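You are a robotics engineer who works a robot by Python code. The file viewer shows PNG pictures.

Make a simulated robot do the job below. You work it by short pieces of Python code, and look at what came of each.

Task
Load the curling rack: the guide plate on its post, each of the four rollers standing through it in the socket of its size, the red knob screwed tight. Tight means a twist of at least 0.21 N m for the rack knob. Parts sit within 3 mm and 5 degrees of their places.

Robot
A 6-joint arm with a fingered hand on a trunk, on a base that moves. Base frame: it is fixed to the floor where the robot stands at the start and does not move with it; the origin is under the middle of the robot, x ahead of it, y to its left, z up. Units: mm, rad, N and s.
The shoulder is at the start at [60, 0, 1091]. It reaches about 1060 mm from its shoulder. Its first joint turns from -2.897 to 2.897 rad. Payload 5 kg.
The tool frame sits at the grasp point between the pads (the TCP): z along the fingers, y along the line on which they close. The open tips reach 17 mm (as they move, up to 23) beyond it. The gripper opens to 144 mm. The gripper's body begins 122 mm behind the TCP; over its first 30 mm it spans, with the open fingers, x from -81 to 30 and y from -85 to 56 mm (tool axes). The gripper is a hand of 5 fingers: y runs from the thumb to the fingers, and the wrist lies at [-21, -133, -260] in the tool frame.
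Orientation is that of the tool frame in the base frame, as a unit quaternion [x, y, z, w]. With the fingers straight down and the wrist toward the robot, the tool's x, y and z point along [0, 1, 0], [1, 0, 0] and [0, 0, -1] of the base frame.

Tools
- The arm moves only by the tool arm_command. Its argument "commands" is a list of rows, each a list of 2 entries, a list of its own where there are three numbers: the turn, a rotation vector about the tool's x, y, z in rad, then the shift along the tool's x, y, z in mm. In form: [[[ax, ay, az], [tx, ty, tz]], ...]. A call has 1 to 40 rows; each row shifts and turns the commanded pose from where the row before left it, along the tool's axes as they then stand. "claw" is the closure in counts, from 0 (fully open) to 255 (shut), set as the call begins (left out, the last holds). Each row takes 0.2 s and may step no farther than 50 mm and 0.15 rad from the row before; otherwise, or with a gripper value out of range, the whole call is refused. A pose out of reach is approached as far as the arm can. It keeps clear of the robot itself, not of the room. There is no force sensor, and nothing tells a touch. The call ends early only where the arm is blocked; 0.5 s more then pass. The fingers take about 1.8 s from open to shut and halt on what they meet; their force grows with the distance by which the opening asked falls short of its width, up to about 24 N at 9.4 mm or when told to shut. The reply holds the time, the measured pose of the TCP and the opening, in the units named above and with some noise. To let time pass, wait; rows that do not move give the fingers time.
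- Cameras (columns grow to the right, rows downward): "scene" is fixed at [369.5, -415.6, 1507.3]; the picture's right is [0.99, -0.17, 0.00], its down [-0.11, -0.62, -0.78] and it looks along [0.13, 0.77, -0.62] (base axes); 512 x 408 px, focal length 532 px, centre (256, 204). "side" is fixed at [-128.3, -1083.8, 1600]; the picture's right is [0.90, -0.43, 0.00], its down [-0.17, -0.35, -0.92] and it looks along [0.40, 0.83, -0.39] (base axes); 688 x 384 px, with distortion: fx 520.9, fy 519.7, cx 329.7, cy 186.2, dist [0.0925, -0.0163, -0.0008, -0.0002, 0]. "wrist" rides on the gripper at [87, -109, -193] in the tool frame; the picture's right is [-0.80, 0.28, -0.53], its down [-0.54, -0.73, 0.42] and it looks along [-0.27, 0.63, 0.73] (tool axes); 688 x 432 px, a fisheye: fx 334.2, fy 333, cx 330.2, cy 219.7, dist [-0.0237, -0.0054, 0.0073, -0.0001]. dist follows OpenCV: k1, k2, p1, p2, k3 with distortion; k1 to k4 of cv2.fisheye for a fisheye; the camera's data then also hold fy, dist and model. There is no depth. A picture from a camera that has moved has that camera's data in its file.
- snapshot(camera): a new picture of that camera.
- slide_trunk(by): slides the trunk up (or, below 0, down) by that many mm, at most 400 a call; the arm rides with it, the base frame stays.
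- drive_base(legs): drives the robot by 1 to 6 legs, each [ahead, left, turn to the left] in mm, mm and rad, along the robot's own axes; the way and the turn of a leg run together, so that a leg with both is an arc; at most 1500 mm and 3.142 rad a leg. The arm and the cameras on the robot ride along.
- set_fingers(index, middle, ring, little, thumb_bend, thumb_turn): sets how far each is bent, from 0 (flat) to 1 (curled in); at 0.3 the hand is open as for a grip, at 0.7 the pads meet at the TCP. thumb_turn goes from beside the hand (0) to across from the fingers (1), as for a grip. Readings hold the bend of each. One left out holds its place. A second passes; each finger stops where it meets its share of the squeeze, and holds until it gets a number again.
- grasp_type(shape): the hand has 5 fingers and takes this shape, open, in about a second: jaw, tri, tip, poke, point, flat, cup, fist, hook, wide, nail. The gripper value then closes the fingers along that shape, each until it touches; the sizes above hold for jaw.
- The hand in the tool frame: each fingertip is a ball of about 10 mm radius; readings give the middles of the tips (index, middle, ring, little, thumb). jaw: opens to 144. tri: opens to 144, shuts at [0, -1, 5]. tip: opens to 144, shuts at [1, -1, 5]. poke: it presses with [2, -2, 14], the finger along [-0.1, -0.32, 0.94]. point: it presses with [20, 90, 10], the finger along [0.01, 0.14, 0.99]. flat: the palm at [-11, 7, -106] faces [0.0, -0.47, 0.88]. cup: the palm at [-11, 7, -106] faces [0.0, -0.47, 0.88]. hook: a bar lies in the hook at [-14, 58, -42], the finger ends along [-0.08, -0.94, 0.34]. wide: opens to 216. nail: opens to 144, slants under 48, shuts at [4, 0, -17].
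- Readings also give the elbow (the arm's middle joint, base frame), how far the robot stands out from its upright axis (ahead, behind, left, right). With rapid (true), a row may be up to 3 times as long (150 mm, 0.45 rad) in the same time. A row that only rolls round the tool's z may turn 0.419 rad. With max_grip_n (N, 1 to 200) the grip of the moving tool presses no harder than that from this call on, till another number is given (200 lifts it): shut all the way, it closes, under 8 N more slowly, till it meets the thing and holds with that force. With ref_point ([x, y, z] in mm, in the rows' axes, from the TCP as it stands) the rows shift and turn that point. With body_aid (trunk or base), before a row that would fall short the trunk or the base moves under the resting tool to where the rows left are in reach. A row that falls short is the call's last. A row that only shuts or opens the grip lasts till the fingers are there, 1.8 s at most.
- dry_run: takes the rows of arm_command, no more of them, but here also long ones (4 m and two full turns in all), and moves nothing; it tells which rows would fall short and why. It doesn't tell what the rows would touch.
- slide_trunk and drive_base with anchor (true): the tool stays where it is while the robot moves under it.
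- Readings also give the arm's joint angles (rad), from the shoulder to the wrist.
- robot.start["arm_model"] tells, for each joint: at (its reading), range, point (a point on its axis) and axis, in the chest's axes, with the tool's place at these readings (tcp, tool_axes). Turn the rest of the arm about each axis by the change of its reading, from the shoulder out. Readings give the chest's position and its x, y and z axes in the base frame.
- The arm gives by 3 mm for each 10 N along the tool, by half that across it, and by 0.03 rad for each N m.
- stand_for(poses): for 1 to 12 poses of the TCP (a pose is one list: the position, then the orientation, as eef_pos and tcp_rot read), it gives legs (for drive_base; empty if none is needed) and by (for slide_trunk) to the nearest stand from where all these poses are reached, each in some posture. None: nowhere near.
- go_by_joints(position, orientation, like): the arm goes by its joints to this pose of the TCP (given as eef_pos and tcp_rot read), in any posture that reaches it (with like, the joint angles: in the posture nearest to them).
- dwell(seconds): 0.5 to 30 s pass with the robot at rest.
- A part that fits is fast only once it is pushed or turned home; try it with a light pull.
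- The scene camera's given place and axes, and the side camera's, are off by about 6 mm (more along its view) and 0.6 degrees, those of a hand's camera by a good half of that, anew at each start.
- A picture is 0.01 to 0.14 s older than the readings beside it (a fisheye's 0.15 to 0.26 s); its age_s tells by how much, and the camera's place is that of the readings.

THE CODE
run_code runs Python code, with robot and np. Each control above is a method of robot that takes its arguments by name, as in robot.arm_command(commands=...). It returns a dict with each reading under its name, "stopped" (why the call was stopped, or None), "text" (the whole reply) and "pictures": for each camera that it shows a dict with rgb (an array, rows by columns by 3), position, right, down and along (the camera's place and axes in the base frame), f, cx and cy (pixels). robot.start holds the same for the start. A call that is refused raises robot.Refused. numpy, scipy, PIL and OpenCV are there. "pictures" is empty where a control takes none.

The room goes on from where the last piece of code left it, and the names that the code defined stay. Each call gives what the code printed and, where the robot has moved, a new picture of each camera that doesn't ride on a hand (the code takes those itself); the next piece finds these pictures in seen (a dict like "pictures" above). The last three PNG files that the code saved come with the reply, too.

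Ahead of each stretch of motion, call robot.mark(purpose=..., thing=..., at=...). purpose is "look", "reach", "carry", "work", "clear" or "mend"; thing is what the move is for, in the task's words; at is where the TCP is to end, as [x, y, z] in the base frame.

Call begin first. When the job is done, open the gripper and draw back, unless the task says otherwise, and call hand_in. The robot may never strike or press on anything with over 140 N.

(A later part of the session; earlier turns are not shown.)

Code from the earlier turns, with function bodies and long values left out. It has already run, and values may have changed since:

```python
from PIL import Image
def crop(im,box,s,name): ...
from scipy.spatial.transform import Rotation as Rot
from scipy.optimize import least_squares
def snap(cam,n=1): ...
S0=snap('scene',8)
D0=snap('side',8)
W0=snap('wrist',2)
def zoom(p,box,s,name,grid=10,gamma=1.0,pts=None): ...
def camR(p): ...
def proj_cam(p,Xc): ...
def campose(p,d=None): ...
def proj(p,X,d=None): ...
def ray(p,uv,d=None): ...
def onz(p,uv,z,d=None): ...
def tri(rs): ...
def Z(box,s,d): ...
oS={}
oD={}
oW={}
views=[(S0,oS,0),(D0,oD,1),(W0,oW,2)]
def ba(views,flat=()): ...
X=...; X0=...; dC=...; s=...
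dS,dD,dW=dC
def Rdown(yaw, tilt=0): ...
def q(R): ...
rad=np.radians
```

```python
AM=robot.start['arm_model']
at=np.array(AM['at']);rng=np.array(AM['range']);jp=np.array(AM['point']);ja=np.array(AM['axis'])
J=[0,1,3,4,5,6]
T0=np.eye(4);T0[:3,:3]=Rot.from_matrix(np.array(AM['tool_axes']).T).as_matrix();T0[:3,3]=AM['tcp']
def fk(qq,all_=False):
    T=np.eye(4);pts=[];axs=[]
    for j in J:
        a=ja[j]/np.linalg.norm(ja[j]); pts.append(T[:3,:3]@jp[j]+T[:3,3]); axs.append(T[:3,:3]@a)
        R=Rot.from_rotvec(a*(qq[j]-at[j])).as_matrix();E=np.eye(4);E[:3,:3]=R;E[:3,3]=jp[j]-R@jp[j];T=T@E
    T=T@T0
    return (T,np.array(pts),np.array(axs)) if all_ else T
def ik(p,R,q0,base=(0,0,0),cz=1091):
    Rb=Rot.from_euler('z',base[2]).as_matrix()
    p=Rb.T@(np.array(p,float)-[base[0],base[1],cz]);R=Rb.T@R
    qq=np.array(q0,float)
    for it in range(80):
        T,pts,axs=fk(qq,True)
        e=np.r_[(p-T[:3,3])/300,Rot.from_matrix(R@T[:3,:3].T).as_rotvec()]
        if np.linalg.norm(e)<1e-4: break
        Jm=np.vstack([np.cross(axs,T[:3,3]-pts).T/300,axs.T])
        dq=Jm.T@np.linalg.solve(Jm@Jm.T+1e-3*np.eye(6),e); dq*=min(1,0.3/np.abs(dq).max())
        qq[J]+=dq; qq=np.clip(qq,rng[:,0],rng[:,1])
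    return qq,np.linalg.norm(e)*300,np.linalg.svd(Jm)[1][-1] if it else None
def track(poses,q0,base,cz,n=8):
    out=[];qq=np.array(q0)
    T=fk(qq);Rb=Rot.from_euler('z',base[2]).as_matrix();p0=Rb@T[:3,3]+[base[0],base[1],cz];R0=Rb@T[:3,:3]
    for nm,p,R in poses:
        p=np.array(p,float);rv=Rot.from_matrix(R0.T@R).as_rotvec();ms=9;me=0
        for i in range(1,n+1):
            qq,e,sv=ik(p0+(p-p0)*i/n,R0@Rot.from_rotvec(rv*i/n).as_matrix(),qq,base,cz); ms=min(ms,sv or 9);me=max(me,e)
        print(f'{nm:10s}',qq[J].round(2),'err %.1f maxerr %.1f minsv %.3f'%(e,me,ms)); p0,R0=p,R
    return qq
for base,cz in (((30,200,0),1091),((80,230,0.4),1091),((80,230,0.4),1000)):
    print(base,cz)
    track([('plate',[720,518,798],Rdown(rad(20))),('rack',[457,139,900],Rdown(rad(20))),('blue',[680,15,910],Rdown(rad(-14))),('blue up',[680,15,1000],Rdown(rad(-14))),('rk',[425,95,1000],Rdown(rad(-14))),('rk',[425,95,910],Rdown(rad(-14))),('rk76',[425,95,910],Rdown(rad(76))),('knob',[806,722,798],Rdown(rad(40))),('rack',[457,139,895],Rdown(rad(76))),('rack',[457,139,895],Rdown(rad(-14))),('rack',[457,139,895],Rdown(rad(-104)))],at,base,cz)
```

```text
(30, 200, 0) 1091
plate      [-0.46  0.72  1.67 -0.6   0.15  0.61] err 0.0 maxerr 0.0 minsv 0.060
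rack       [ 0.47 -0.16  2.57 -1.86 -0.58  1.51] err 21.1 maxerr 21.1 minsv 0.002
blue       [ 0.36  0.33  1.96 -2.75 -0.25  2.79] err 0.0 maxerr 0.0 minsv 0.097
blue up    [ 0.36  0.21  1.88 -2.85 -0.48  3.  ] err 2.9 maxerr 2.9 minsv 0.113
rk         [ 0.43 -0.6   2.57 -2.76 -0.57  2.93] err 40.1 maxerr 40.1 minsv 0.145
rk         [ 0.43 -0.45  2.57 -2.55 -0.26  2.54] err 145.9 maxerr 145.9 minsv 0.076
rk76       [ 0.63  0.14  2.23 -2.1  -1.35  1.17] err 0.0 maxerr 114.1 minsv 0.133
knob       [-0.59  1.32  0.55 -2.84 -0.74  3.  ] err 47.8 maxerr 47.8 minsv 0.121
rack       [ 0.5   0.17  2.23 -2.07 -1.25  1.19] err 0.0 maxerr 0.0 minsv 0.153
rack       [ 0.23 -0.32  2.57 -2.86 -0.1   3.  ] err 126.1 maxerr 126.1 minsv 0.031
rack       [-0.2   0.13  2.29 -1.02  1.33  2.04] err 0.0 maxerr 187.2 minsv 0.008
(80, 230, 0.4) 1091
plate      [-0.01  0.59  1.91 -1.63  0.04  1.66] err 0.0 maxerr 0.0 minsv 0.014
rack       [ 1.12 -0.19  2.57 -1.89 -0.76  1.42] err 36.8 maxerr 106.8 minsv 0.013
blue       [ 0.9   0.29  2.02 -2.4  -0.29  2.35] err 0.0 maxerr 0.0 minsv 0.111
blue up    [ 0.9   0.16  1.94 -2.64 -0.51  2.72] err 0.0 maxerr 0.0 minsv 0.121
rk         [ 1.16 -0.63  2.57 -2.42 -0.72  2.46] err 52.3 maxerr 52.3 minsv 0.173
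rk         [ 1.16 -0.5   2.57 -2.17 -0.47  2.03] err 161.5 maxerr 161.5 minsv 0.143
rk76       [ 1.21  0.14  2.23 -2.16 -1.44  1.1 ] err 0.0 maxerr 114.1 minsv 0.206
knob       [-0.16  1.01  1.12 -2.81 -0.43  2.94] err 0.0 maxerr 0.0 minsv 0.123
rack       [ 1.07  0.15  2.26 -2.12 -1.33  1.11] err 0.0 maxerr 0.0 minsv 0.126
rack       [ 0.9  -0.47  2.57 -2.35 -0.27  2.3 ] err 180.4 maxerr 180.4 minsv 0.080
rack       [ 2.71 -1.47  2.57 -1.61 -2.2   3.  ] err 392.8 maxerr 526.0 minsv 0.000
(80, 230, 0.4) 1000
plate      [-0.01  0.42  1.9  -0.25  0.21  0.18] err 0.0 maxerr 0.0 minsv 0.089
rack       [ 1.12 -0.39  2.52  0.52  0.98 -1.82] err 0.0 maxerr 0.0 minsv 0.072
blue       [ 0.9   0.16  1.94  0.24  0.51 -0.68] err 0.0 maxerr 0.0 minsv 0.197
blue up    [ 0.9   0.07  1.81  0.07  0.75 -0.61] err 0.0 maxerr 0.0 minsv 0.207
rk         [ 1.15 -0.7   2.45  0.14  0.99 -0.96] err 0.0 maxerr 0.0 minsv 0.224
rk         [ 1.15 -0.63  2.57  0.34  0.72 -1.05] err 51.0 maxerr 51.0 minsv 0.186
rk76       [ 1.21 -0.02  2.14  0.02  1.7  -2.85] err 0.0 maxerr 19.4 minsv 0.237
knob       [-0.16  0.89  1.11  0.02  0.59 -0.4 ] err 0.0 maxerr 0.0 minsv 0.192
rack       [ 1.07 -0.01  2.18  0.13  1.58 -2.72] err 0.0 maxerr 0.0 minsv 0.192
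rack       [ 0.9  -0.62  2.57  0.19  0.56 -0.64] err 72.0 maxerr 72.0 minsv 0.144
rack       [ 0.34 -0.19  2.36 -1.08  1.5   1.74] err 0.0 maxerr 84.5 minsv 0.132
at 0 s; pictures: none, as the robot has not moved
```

```python
seq=[('plate+',[720,518,900],Rdown(rad(0))),('plate',[720,518,798],Rdown(rad(0))),('rack+',[457,139,940],Rdown(rad(0))),('rack',[457,139,870],Rdown(rad(0))),('blue',[680,15,910],Rdown(rad(-14))),('blue up',[680,15,1010],Rdown(rad(-14))),('rk',[425,95,1000],Rdown(rad(-14))),('rk',[425,95,910],Rdown(rad(-14))),('rk76',[425,95,910],Rdown(rad(60))),('knob',[806,722,798],Rdown(rad(40))),('rack',[457,139,895],Rdown(rad(76))),('rack',[457,139,895],Rdown(rad(-14))),('rack',[457,139,895],Rdown(rad(-74)))]
for base,cz in (((20,200,0),880),((50,230,0.0),850),((0,120,0),880),((0,0,0),900)):
    print(base,cz)
    track(seq,at,base,cz)
```

```text
(20, 200, 0) 880
plate+     [-0.53  0.41  1.33 -0.68  1.02  0.44] err 0.0 maxerr 0.0 minsv 0.297
plate      [-0.53  0.47  1.5  -0.72  0.78  0.66] err 0.0 maxerr 0.0 minsv 0.281
rack+      [ 0.32 -0.56  2.23 -0.02  1.02 -0.69] err 0.0 maxerr 0.0 minsv 0.238
rack       [ 0.32 -0.54  2.39  0.09  0.81 -0.7 ] err 0.0 maxerr 0.0 minsv 0.219
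blue       [ 0.35  0.14  1.66 -0.11  0.82 -0.38] err 0.0 maxerr 0.0 minsv 0.226
blue up    [ 0.35  0.13  1.42 -0.22  1.1  -0.43] err 0.0 maxerr 0.0 minsv 0.319
rk         [ 0.41 -0.63  2.12 -0.21  1.19 -0.52] err 0.0 maxerr 0.0 minsv 0.259
rk         [ 0.41 -0.65  2.35 -0.11  0.94 -0.48] err 0.0 maxerr 0.0 minsv 0.221
rk76       [ 0.66 -0.2   2.02  0.11  1.74 -2.37] err 0.0 maxerr 0.0 minsv 0.241
knob       [-0.58  1.14  0.38 -0.23  1.13 -0.44] err 15.6 maxerr 15.6 minsv 0.044
rack       [ 0.49 -0.08  1.95  0.07  1.78 -2.49] err 0.0 maxerr 0.0 minsv 0.223
rack       [ 0.19 -0.59  2.35 -0.27  0.85 -0.15] err 0.0 maxerr 0.0 minsv 0.214
rack       [-0.19 -0.34  2.18 -1.13  1.55  1.21] err 0.0 maxerr 0.0 minsv 0.225
(50, 230, 0.0) 850
plate+     [-0.51  0.28  1.43 -0.67  1.04  0.4 ] err 0.0 maxerr 0.0 minsv 0.317
plate      [-0.51  0.33  1.62 -0.7   0.78  0.62] err 0.0 maxerr 0.0 minsv 0.289
rack+      [ 0.48 -0.61  2.18  0.01  1.18 -0.9 ] err 0.0 maxerr 0.0 minsv 0.249
rack       [ 0.48 -0.61  2.35  0.12  0.98 -0.91] err 0.0 maxerr 0.0 minsv 0.244
blue       [ 0.43  0.08  1.65 -0.08  0.9  -0.51] err 0.0 maxerr 0.0 minsv 0.254
blue up    [ 0.43  0.1   1.39 -0.2   1.2  -0.55] err 0.0 maxerr 0.0 minsv 0.325
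rk         [ 0.59 -0.64  2.06 -0.14  1.33 -0.76] err 0.0 maxerr 0.0 minsv 0.268
rk         [ 0.59 -0.69  2.3  -0.03  1.09 -0.73] err 0.0 maxerr 0.0 minsv 0.238
rk76       [ 0.77 -0.22  1.97  0.    1.92 -2.49] err 0.0 maxerr 0.0 minsv 0.265
knob       [-0.57  0.96  0.62 -0.2   1.08 -0.45] err 0.0 maxerr 0.0 minsv 0.137
rack       [ 0.59 -0.13  1.92 -0.03  1.95 -2.61] err 0.0 maxerr 0.0 minsv 0.267
rack       [ 0.35 -0.66  2.32 -0.18  0.98 -0.4 ] err 0.0 maxerr 0.0 minsv 0.224
rack       [-0.11 -0.45  2.19 -1.13  1.6   1.07] err 0.0 maxerr 0.0 minsv 0.223
(0, 120, 0) 880
plate+     [-0.62  0.62  1.02 -0.75  1.18  0.44] err 0.0 maxerr 0.0 minsv 0.235
plate      [-0.62  0.65  1.22 -0.76  0.93  0.65] err 0.0 maxerr 0.0 minsv 0.243
rack+      [ 0.   -0.54  2.22 -0.25  0.96 -0.26] err 0.0 maxerr 0.0 minsv 0.246
rack       [ 0.   -0.52  2.37 -0.19  0.75 -0.2 ] err 0.0 maxerr 0.0 minsv 0.204
blue       [ 0.19  0.13  1.67 -0.27  0.81 -0.12] err 0.0 maxerr 0.0 minsv 0.212
blue up    [ 0.19  0.13  1.43 -0.34  1.1  -0.23] err 0.0 maxerr 0.0 minsv 0.316
rk         [ 0.05 -0.63  2.12 -0.46  1.19 -0.1 ] err 0.0 maxerr 0.0 minsv 0.260
rk         [ 0.05 -0.64  2.35 -0.41  0.94  0.02] err 0.0 maxerr 0.0 minsv 0.223
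rk76       [ 0.44 -0.27  2.09  0.2   1.58 -2.12] err 0.0 maxerr 0.0 minsv 0.219
knob       [-0.65  1.14  0.43 -0.24  1.04 -0.31] err 66.9 maxerr 66.9 minsv 0.000
rack       [-0.59  0.15  0.84 -2.86  2.86 -3.  ] err 798.9 maxerr 798.9 minsv 0.020
rack       [-0.35  0.75  0.31 -2.86  2.86 -3.  ] err 774.4 maxerr 790.7 minsv 0.009
rack       [-0.17  1.11  0.33 -2.86  2.86 -2.95] err 897.1 maxerr 897.1 minsv 0.012
(0, 0, 0) 900
plate+     [-0.76  1.12  0.21 -0.91  1.6   0.28] err 1.5 maxerr 1.5 minsv 0.000
plate      [-0.76  1.76  0.03 -1.66  2.73 -0.75] err 531.0 maxerr 697.4 minsv 0.031
rack+      [-0.62  0.79  0.25 -2.86  2.86 -3.  ] err 746.4 maxerr 762.0 minsv 0.029
rack       [-0.63  0.83  0.35 -2.86  2.86 -3.  ] err 798.7 maxerr 798.7 minsv 0.010
blue       [-0.25  1.04  0.03 -2.86  2.86 -3.  ] err 767.2 maxerr 799.1 minsv 0.036
blue up    [-0.25  0.93  0.03 -2.86  2.86 -3.  ] err 727.7 maxerr 762.2 minsv 0.046
rk         [-0.54  0.66  0.36 -2.86  2.86 -3.  ] err 749.4 maxerr 773.5 minsv 0.014
rk         [-0.54  0.81  0.32 -2.86  2.86 -3.  ] err 800.7 maxerr 800.7 minsv 0.008
rk76       [-0.73  0.3   0.68 -2.86  2.86 -3.  ] err 788.2 maxerr 788.5 minsv 0.001
knob       [-0.97  1.2   0.17 -2.86  2.86 -3.  ] err 884.9 maxerr 884.9 minsv 0.049
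rack       [-0.81  0.34  0.65 -2.86  2.86 -3.  ] err 793.2 maxerr 841.0 minsv 0.007
rack       [-0.6   0.89  0.34 -2.86  2.86 -2.98] err 798.7 maxerr 798.7 minsv 0.012
rack       [-0.38  1.26  0.33 -2.86  2.86 -2.94] err 955.5 maxerr 955.5 minsv 0.068
at 0 s; pictures: none, as the robot has not moved
```

```python
ps=[robot.snapshot(camera='wrist')['pictures']['wrist'] for i in range(5)]
for p in ps: print(p['position'],p['along'],p['age_s'])
def show(r,keys=('clock','eef_pos','tcp_rot','grip_width','bend','fingertips','joint angles','robot x, y, heading','chest position','stopped')):
    global last; last=r
    for k in keys:
        if k in r: print(k,r[k])
robot.mark(purpose='reach',thing='guide plate',at=[720,518,797])
r=robot.drive_base(legs=[[50,220,0]]); print(r['text'])
r=robot.grasp_type(shape='tri'); show(r)
W1=snap('wrist',4); Image.fromarray(W1['rgb']).resize((1376,864),Image.BICUBIC).save('a.png')
```

```text
[ 143.2  467.3 1302.4] [ 0.627 -0.269 -0.731] 0.234
[ 143.2  467.3 1302.4] [ 0.627 -0.269 -0.731] 0.234
[ 143.2  467.3 1302.4] [ 0.627 -0.269 -0.731] 0.234
[ 143.2  467.3 1302.4] [ 0.627 -0.269 -0.731] 0.234
[ 143.2  467.3 1302.4] [ 0.627 -0.269 -0.731] 0.234
clock: 2.0
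eef_pos: [301.1, 600.3, 1108.2]
tcp_rot: [0.706, 0.708, -0.002, 0.002]
grip_width: 143.6
shape: jaw
bend: [0.3, 0.3, 0.3, 0.3, 0.3, 0.97]
fingertips: [[9.3, 81.0, 4.5], [-15.8, 82.1, 5.4], [-39.4, 83.2, 0.5], [-60.9, 80.0, -26.4], [0.2, -83.5, 3.3]]
joint angles: [-1.403, -0.232, 0.0, 2.077, -1.107, 1.489, 1.175]
elbow: [99.3, 179.1, 1446.7]
trunk travel left (down, up): [-500.0, 90.0]
robot x, y, heading: [50.5, 222.4, 0.007]
stands out: [361.0, 319.0, 485.0, 319.0]
chest position: [48.3, 221.9, 1091.6]
chest axes: [[1.0, 0.0033, 0.0001], [-0.0033, 1.0, -0.0013], [-0.0001, 0.0013, 1.0]]
clock 2.9
eef_pos [300.9, 600.5, 1108.5]
tcp_rot [0.707, 0.708, -0.002, 0.002]
grip_width 142.2
bend [0.31, 0.3, 0.92, 0.93, 0.31, 0.97]
fingertips [[12.4, 80.4, 5.9], [-13.5, 82.4, 5.6], [-35.3, -10.6, -71.5], [-52.1, -12.9, -81.1], [0.2, -83.5, 3.3]]
joint angles [-1.403, -0.23, 0.0, 2.075, -1.107, 1.491, 1.176]
robot x, y, heading [50.5, 222.5, 0.007]
chest position [48.2, 221.9, 1091.6]
stopped None
at 3 s; pictures: scene, side, a.png
```

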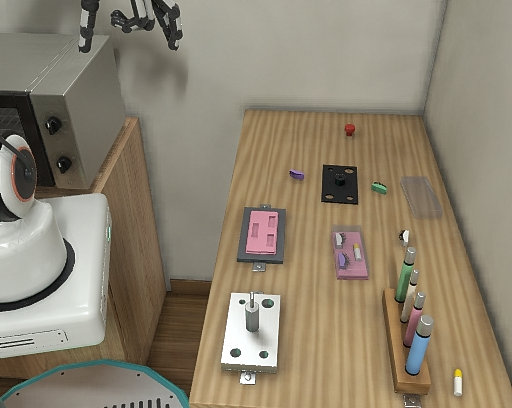

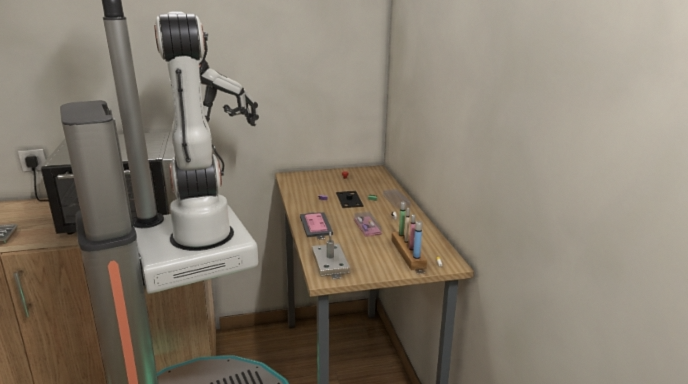

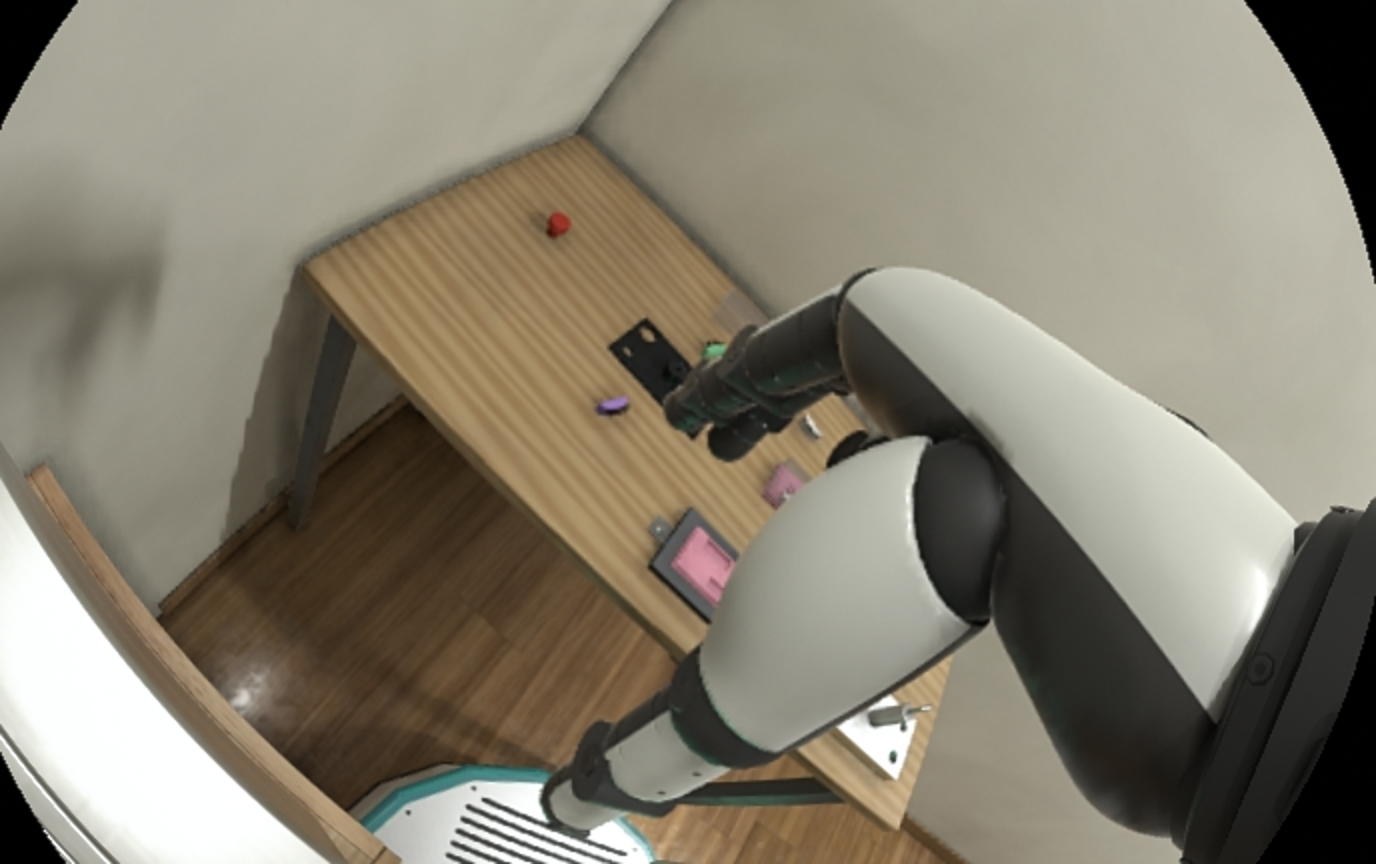

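```python
from scipy.interpolate import PchipInterpolator
def meas(r=None):
    r=r or last; return np.array(r['eef_pos'],float),Rot.from_quat(r['tcp_rot']).as_matrix()
def yawof(R): return np.degrees(np.arctan2(R[1,1],R[0,1]))
cmd=list(meas())
def plan(wps,step=42,astep=0.12,n=None,start=None,blend=0,ease=True):
    p0,R0=start or cmd
    ps=[np.array(p0,float)]+[np.array(w[0],float) for w in wps]; Rs=[R0]+[w[1] for w in wps]
    P_=[];Q=[]
    for i in range(len(wps)):
        rv=Rot.from_matrix(R0.T@Rs[i]).as_rotvec(); rv2=Rot.from_matrix(R0.T@Rs[i+1]).as_rotvec()
        m=max(2,int(max(np.linalg.norm(ps[i+1]-ps[i]),np.linalg.norm(rv2-rv)*step/astep)/0.5))
        for k in range(m): P_.append(np.r_[ps[i]+(ps[i+1]-ps[i])*k/m,rv+(rv2-rv)*k/m])
    P_.append(np.r_[ps[-1],rv2]);P_=np.array(P_)
    if blend:
        w=int(blend/0.5); pad=np.vstack([2*P_[0]-P_[w:0:-1],P_,2*P_[-1]-P_[-2:-w-2:-1]])
        ker=np.ones(2*w+1)/(2*w+1); P_=np.array([np.convolve(pad[:,j],ker,'valid') for j in range(6)]).T
    d=np.diff(P_,axis=0); ds=np.maximum(np.linalg.norm(d[:,:3],axis=1)/step,np.linalg.norm(d[:,3:],axis=1)/astep)+1e-9
    s=np.r_[0,np.cumsum(ds)];L=s[-1]
    if n is None:
        n=max(1,int(np.ceil(L+(1.2 if ease and L>1.5 else 0))))
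    w=np.ones(n)
    if ease and n>=3: w[0]=0.55;w[-1]=0.4
    if ease and n>=6: w[-2]=0.85
    ss=np.cumsum(w)/w.sum()*L
    out=[]
    for x in ss:
        v=np.array([np.interp(x,s,P_[:,j]) for j in range(6)]); out.append((v[:3],R0@Rot.from_rotvec(v[3:]).as_matrix()))
    return out
def torows(poses,start=None):
    p,R=start or cmd; rows=[]
    for p2,R2 in poses:
        rows.append([Rot.from_matrix(R.T@R2).as_rotvec().tolist(),(R.T@(p2-p)).tolist()]); p,R=p2,R2
    return rows
LOG=[]
def run(poses,verbose=True,**kw):
    global cmd,last
    r=robot.arm_command(commands=torows(poses),**kw); last=r
    cmd=[poses[-1][0].copy(),poses[-1][1].copy()]
    p,R=meas(r); LOG.append((cmd[0].copy(),cmd[1].copy(),p,R))
    if verbose:
        print('t',r['clock'],'rows',len(poses),'pos',p,'err',(p-cmd[0]).round(1),'yaw %.2f'%yawof(R),'roterr(deg)',np.degrees(Rot.from_matrix(R@cmd[1].T).as_rotvec()).round(2),'w',r['grip_width'],'stopped',r['stopped'])
    return r
def move(wps,step=42,astep=0.12,n=None,blend=0,ease=True,verbose=True,**kw):
    return run(plan(wps,step,astep,n,None,blend,ease),verbose,**kw)
def wsnap(name=None,cam='wrist'):
    p=dict(robot.snapshot(camera=cam)['pictures'][cam]); p['read']={k:v for k,v in last.items() if k not in('pictures','text')}
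    if name: Image.fromarray(p['rgb']).resize((1376,864),Image.BICUBIC).save(name)
    return p
poses=plan([([720,518,1100],Rdown(0))])
print(robot.dry_run(commands=torows(poses))['text'])
r=run(poses,claw=160); show(r)
W2=wsnap('a.png')
r=robot.slide_trunk(by=-220); show(r)
W3=wsnap('b.png')
```

```text
every row is in reach
fingertips at the last pose, as now bent (base frame): [[801.0, 530.0, 1097.0], [802.0, 505.0, 1096.0], [709.0, 481.0, 1173.0], [707.0, 465.0, 1182.0], [637.0, 517.0, 1099.0]]
t 6.6 rows 12 pos [ 720.1  516.7 1100.6] err [ 0.1 -1.3  0.6] yaw 0.32 roterr(deg) [ 0.24 -0.08  0.32] w 53.3 stopped None
clock 6.6
eef_pos [720.1, 516.7, 1100.6]
tcp_rot [0.705, 0.709, 0.002, -0.001]
grip_width 53.3
bend [0.55, 0.55, 0.95, 0.96, 0.55, 1.0]
fingertips [[11.9, 37.1, 6.0], [-12.0, 37.0, 5.9], [-35.8, -9.9, -78.9], [-51.2, -10.8, -87.8], [-0.3, -38.4, 3.7]]
joint angles [-0.515, 0.293, 0.0, 1.51, -0.667, 0.93, 0.482]
robot x, y, heading [50.5, 222.5, 0.007]
chest position [50.1, 221.0, 1091.5]
stopped None
clock 9.7
eef_pos [719.9, 515.3, 880.7]
tcp_rot [0.706, 0.708, 0.001, -0.001]
grip_width 53.3
bend [0.55, 0.55, 0.95, 0.96, 0.55, 1.0]
fingertips [[11.9, 37.1, 6.0], [-12.0, 37.0, 5.9], [-35.8, -9.9, -78.9], [-51.2, -10.8, -87.8], [-0.3, -38.4, 3.7]]
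joint angles [-0.515, 0.295, 0.0, 1.506, -0.667, 0.934, 0.48]
robot x, y, heading [50.5, 222.5, 0.007]
chest position [49.2, 220.5, 869.7]
stopped None
at 10 s; pictures: scene, side, a.png, b.png
```

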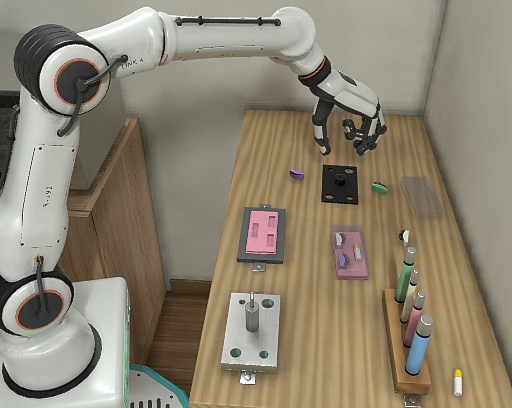

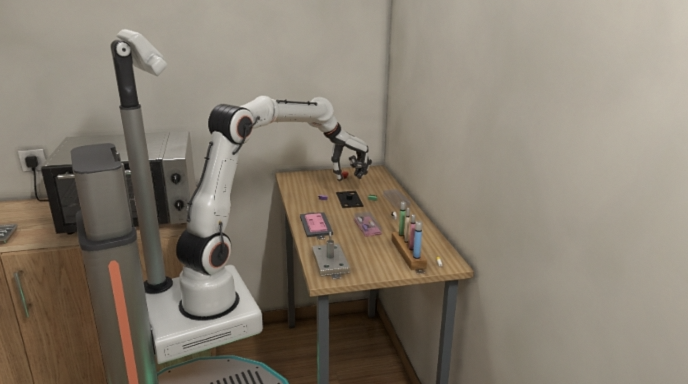

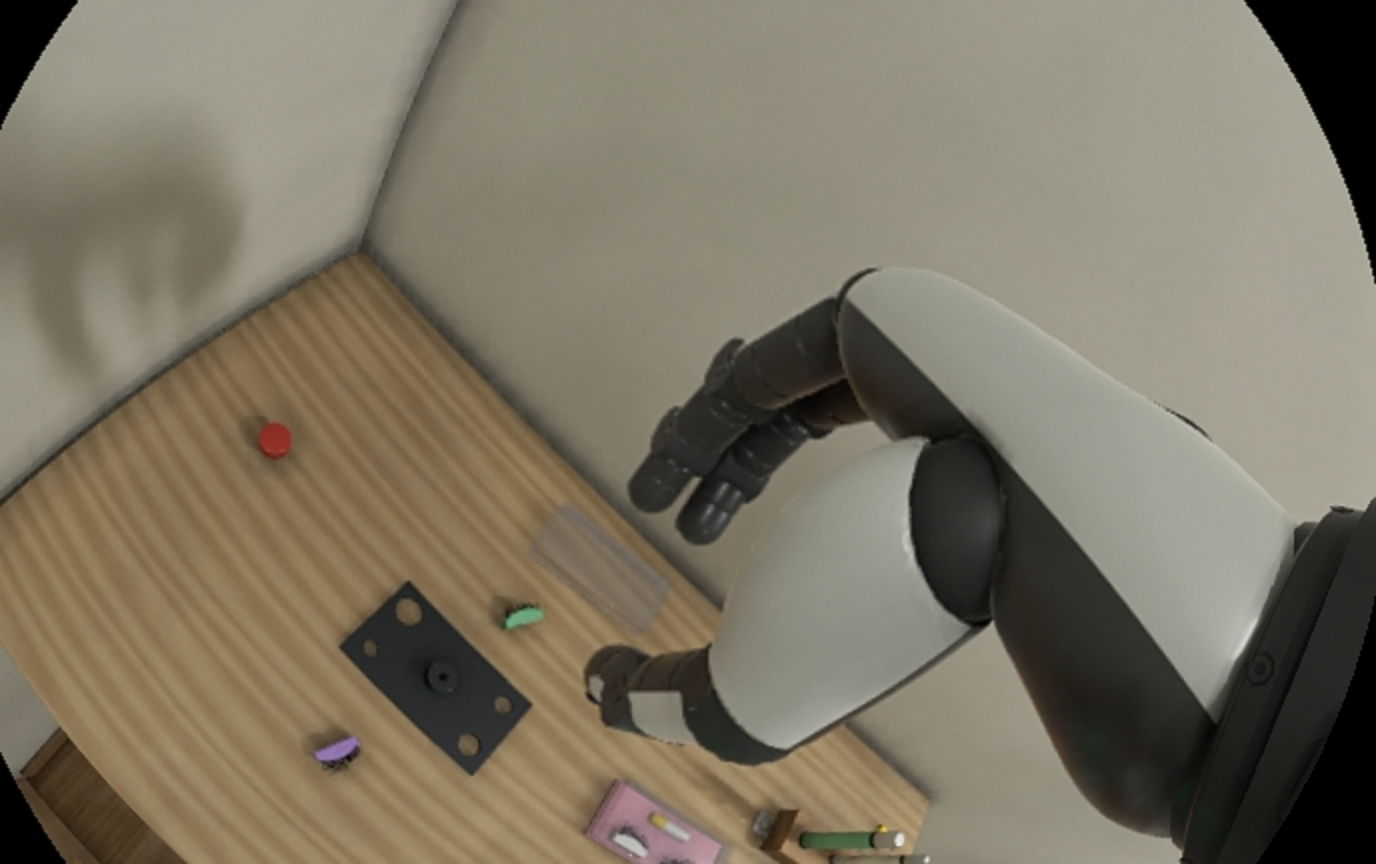

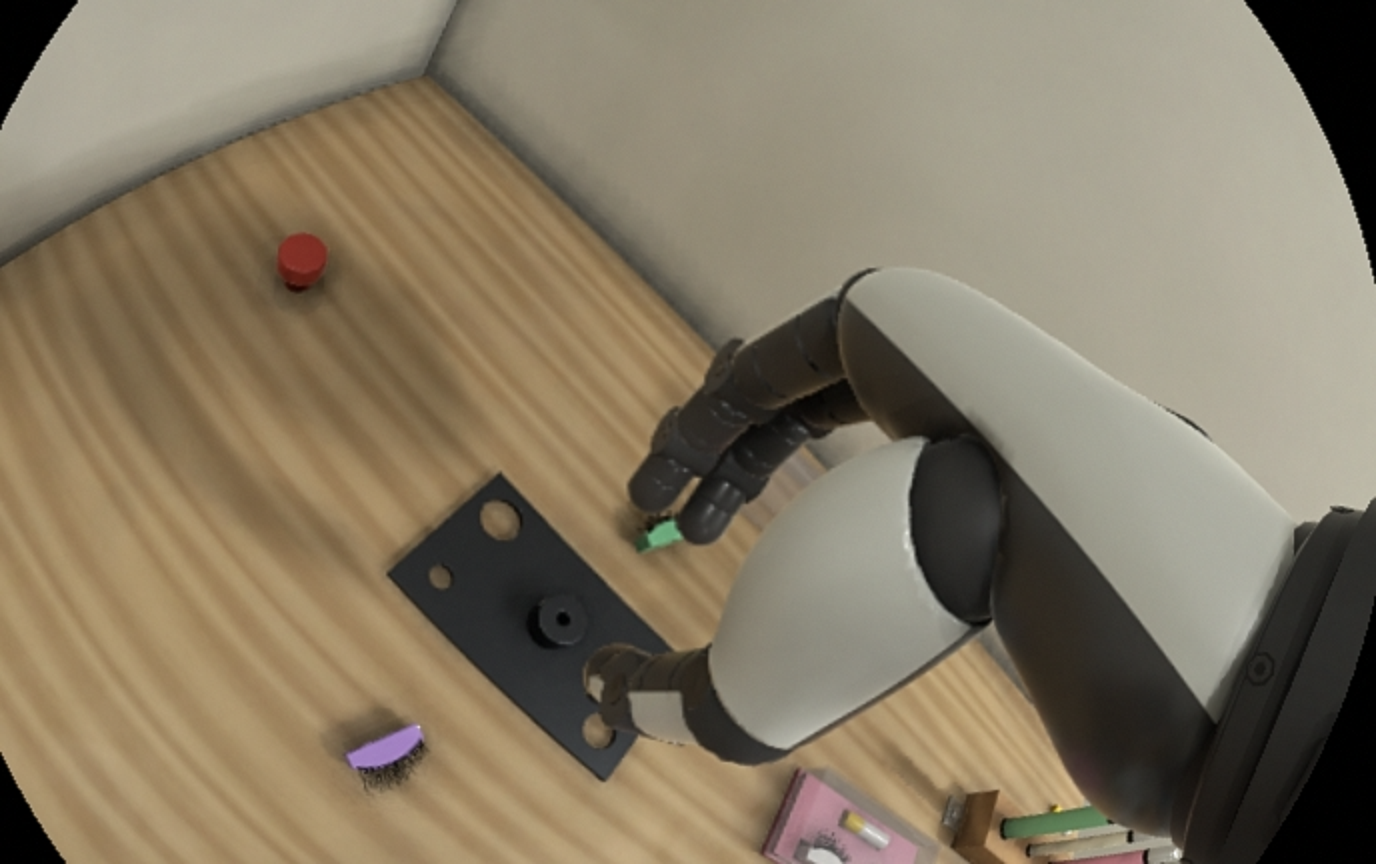

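```python
S1=dict(seen['scene']);D1=dict(seen['side'])
zoom(W3,(185,225,345,400),7,'a.png',gamma=0.55)
zoom(W2,(160,280,280,395),9,'b.png',gamma=0.55)
A=zoom(W3,(125,105,180,160),10,None,gamma=0.7);B=zoom(W2,(110,195,165,250),10,None,gamma=0.7);C=zoom(W1,(255,90,310,145),10,None,gamma=0.7)
def cat(ims,name):
    W=sum(i.width for i in ims);H=max(i.height for i in ims);O=Image.new('RGB',(W,H));x=0
    for i in ims: O.paste(i,(x,0));x+=i.width
    O.save(name)
cat([A,B,C],'c.png')
```

```text
at 10 s; pictures: a.png, b.png, c.png
```

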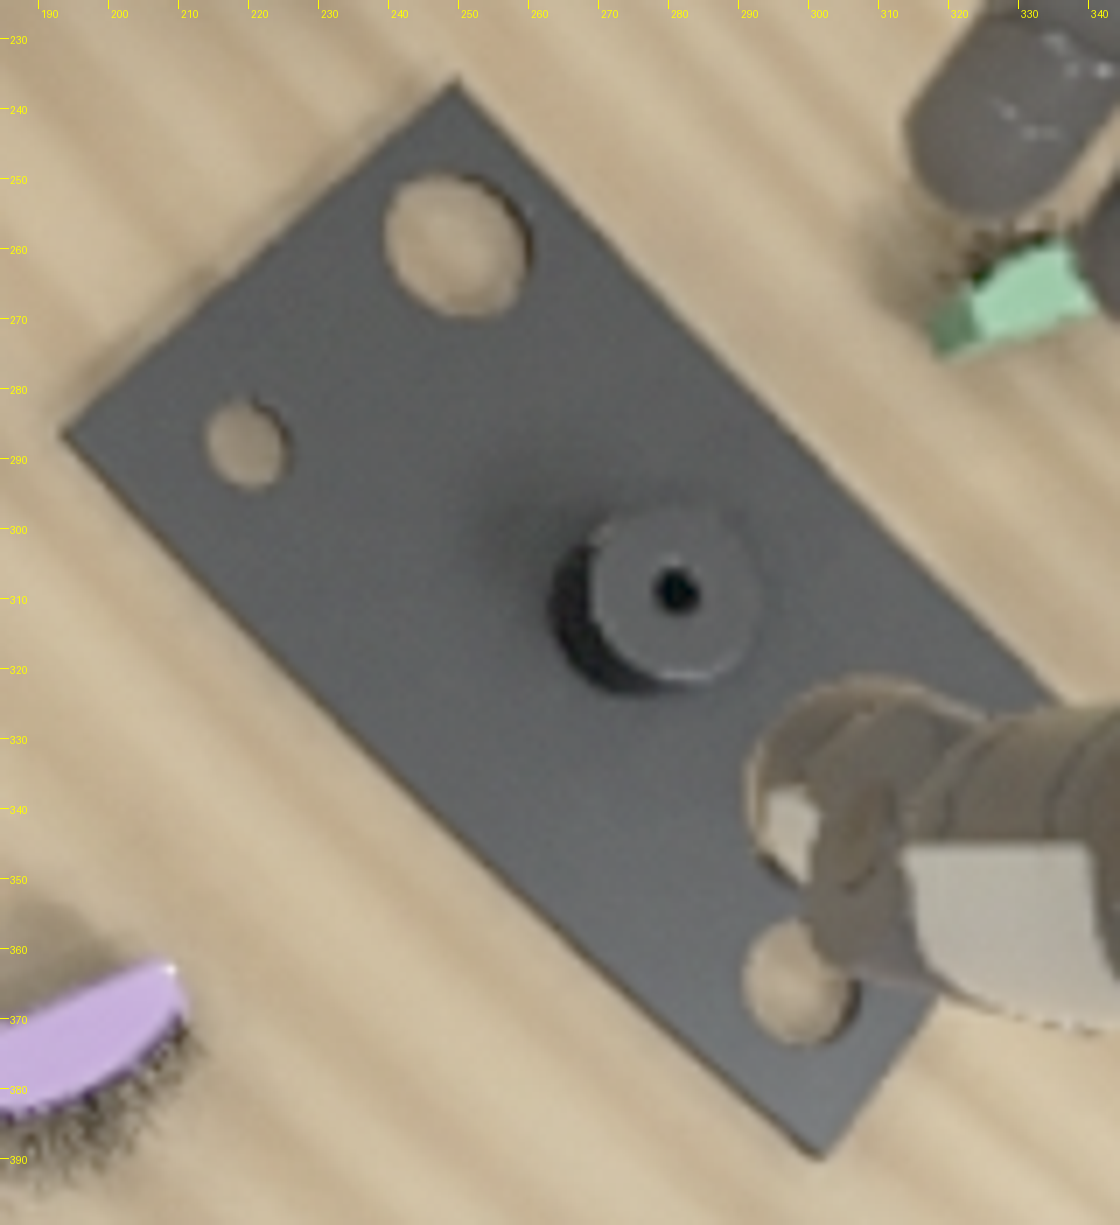

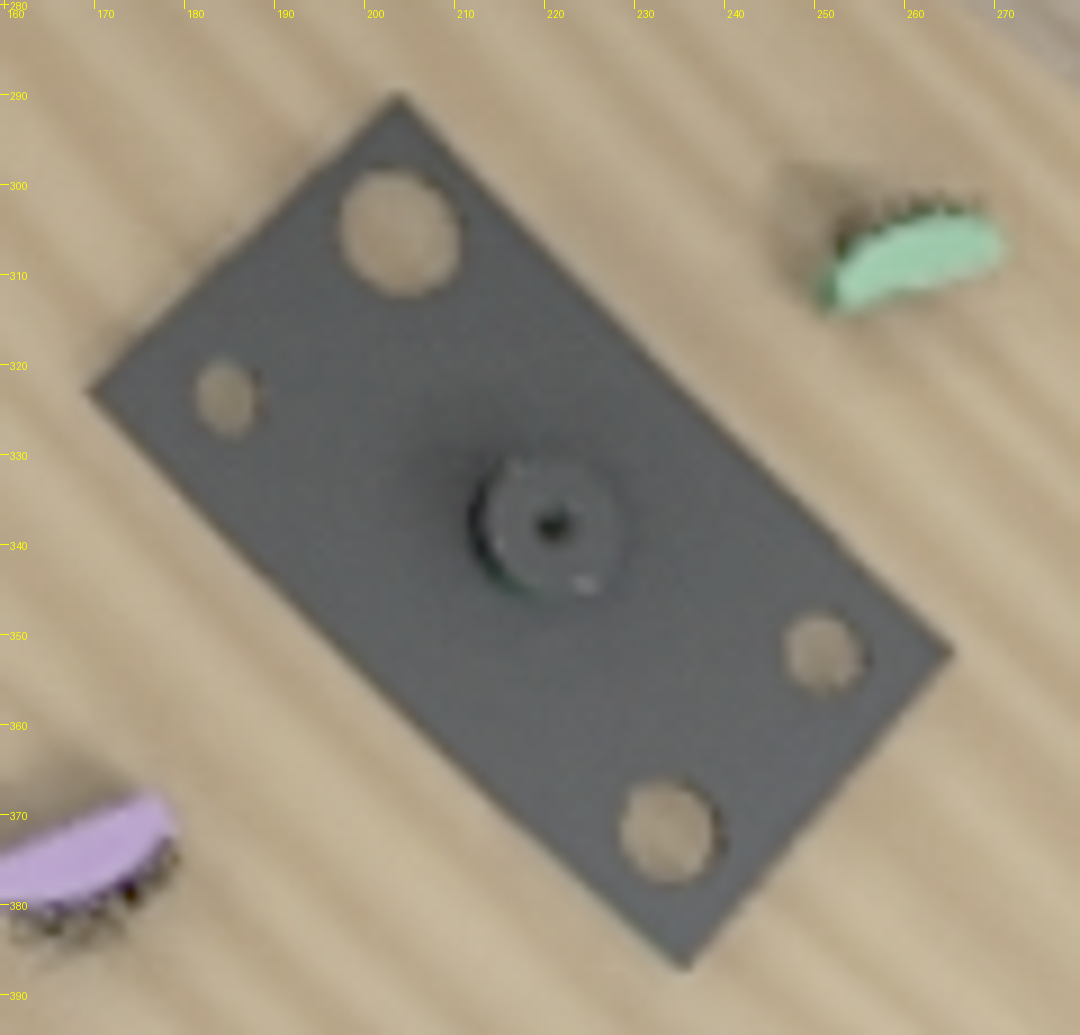

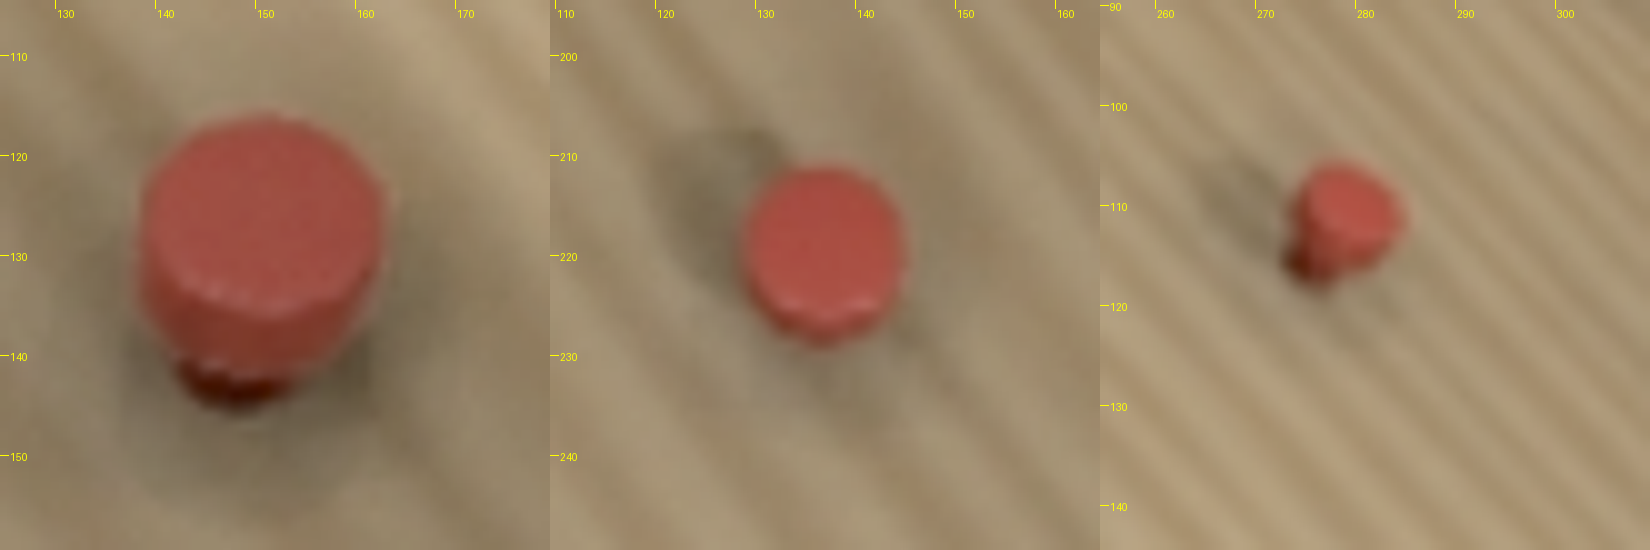

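```python
from scipy.ndimage import map_coordinates, gaussian_filter
from PIL import ImageDraw
from matplotlib.path import Path as MPath
```

```text
Traceback (most recent call last):
  File "code11", line 4, in <module>
    from matplotlib.path import Path as MPath
ModuleNotFoundError: No module named 'matplotlib'
at 10 s; pictures: none, as the robot has not moved
```

```python
from scipy.ndimage import map_coordinates, gaussian_filter
from PIL import ImageDraw
oW3=Z((185,225),7,dict(pTL=(57,433),pTR=(457,77),pBL=(821,1160),hTL=(251,443),hTR=(461,244),hBL=(803,981),hub=(677,591)));oW3.update(Z((125,105),10,dict(knob=(265,213))))
oW2=Z((160,280),9,dict(pTL=(84,392),pTR=(399,88),pBR=(957,651),pBL=(685,972),hTL=(229,398),hTR=(402,233),hBL=(671,832),hBR=(825,654),hub=(552,525)));oW2.update(Z((110,195),10,dict(knob=(276,242))))
oW1=Z((255,90),10,dict(knob=(250,203)));oW1.update(Z((0,0),2,dict(pTL=(610,347),pTR=(647,319),rBL=(893,778))))
views+= [(W1,oW1,2),(W2,oW2,2),(W3,oW3,2)]
dC,X,X0,s=ba(views,[('rTL','rTR','rBR','rBL','sTL','sTR','sBL','sBR'),('pTL','pTR','pBR','pBL','hTL','hTR','hBL','hBR'),('green','cream','pink','blue'),('wBL','wBR','wTL')])
print(dC,s.cost)
for k in X: print(k,X[k].round(1))
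for p,o,c in views[2:]:
    print({k:(proj(p,X[k],dC[c])[0]-o[k]).round(1).tolist() for k in o if k in X})
for W in (W1,W2,W3):
    p,R=meas(W['read']); print(R.T@(W['position']-p), Rot.from_matrix(R.T@camR(W)).as_rotvec())
p,R=meas(W3['read'])
tips=np.array(W3['read']['fingertips'])@R.T+p
zoom(W3,(280,200,400,380),6,'a.png',gamma=0.55,pts=proj(W3,tips,dC[2]))
```

```text
[[ 2.147 -2.261  8.046 -0.    -0.     0.002]
 [-2.32   0.299 -1.974  0.006  0.005  0.001]
 [ 0.473  0.408  0.588  0.004  0.001  0.002]] 35.749167392184745
blue [682.5  16.1 924.1]
cream [704.7 106.4 924.1]
green [716.8 151.1 924.1]
hBL [687.4 475.3 787. ]
hBR [729.  462.4 787. ]
hTL [717.6 574.  787. ]
hTR [759.3 561.3 787. ]
hub [722.9 518.4 804.5]
knob [810.  722.  807.9]
pBL [665.  463.6 786.9]
pBR [740.8 440.2 787. ]
pTL [704.8 596.2 787. ]
pTR [781.7 573.2 787. ]
pink [694.1  61.6 924.1]
post [459.  138.6 854.5]
rBL [400.7  82.1 801.6]
rBR [484.1  60.8 801.6]
rTL [434.6 220.6 801.6]
rTR [518.4 197.7 801.7]
sBL [425.6  96.1 801.6]
sBR [468.3  85.3 801.6]
sTL [451.2 196.9 801.6]
sTR [494.5 186.6 801.6]
stud [459.9 142.8 882.9]
wBL [653.2  -1.9 810.6]
wBR [699.4 -12.6 810.6]
wTL [699.3 176.8 810.6]
{'pTL': [0.1, 0.3], 'pTR': [-0.2, 0.4], 'pBR': [0.1, 0.6], 'pBL': [0.0, -0.1], 'hTL': [0.0, 0.3], 'hTR': [-0.2, 0.2], 'hBL': [0.0, -0.1], 'hBR': [0.2, 0.1], 'hub': [-0.2, 0.2], 'knob': [-0.0, 0.3], 'rTL': [0.2, -0.9], 'rTR': [-0.6, -0.3], 'sTL': [-0.2, 0.1], 'sTR': [0.1, 0.4]}
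{'knob': [0.9, -0.0], 'pTL': [-0.3, -0.4], 'pTR': [0.1, -1.2], 'rBL': [3.2, 0.1]}
{'pTL': [-0.3, -0.3], 'pTR': [0.1, 0.0], 'pBR': [-0.0, -0.0], 'pBL': [-0.5, -0.2], 'hTL': [0.1, -0.3], 'hTR': [-0.1, -0.3], 'hBL': [-0.3, -0.5], 'hBR': [-0.1, -0.1], 'hub': [0.1, -0.4], 'knob': [-0.1, -0.0]}
{'pTL': [0.3, 0.1], 'pTR': [-0.1, -0.0], 'pBL': [0.5, 0.3], 'hTL': [-0.1, 0.1], 'hTR': [0.1, 0.1], 'hBL': [0.2, 0.4], 'hub': [0.0, 0.1], 'knob': [-0.2, 0.0]}
Traceback (most recent call last):
  File "code12", line 14, in <module>
    p,R=meas(W['read']); print(R.T@(W['position']-p), Rot.from_matrix(R.T@camR(W)).as_rotvec())
        ~~~~^^^^^^^^^^^
  File "code9", line 4, in meas
    r=r or last; return np.array(r['eef_pos'],float),Rot.from_quat(r['tcp_rot']).as_matrix()
                                 ~^^^^^^^^^^^
KeyError: 'eef_pos'
at 10 s; pictures: none, as the robot has not moved
```

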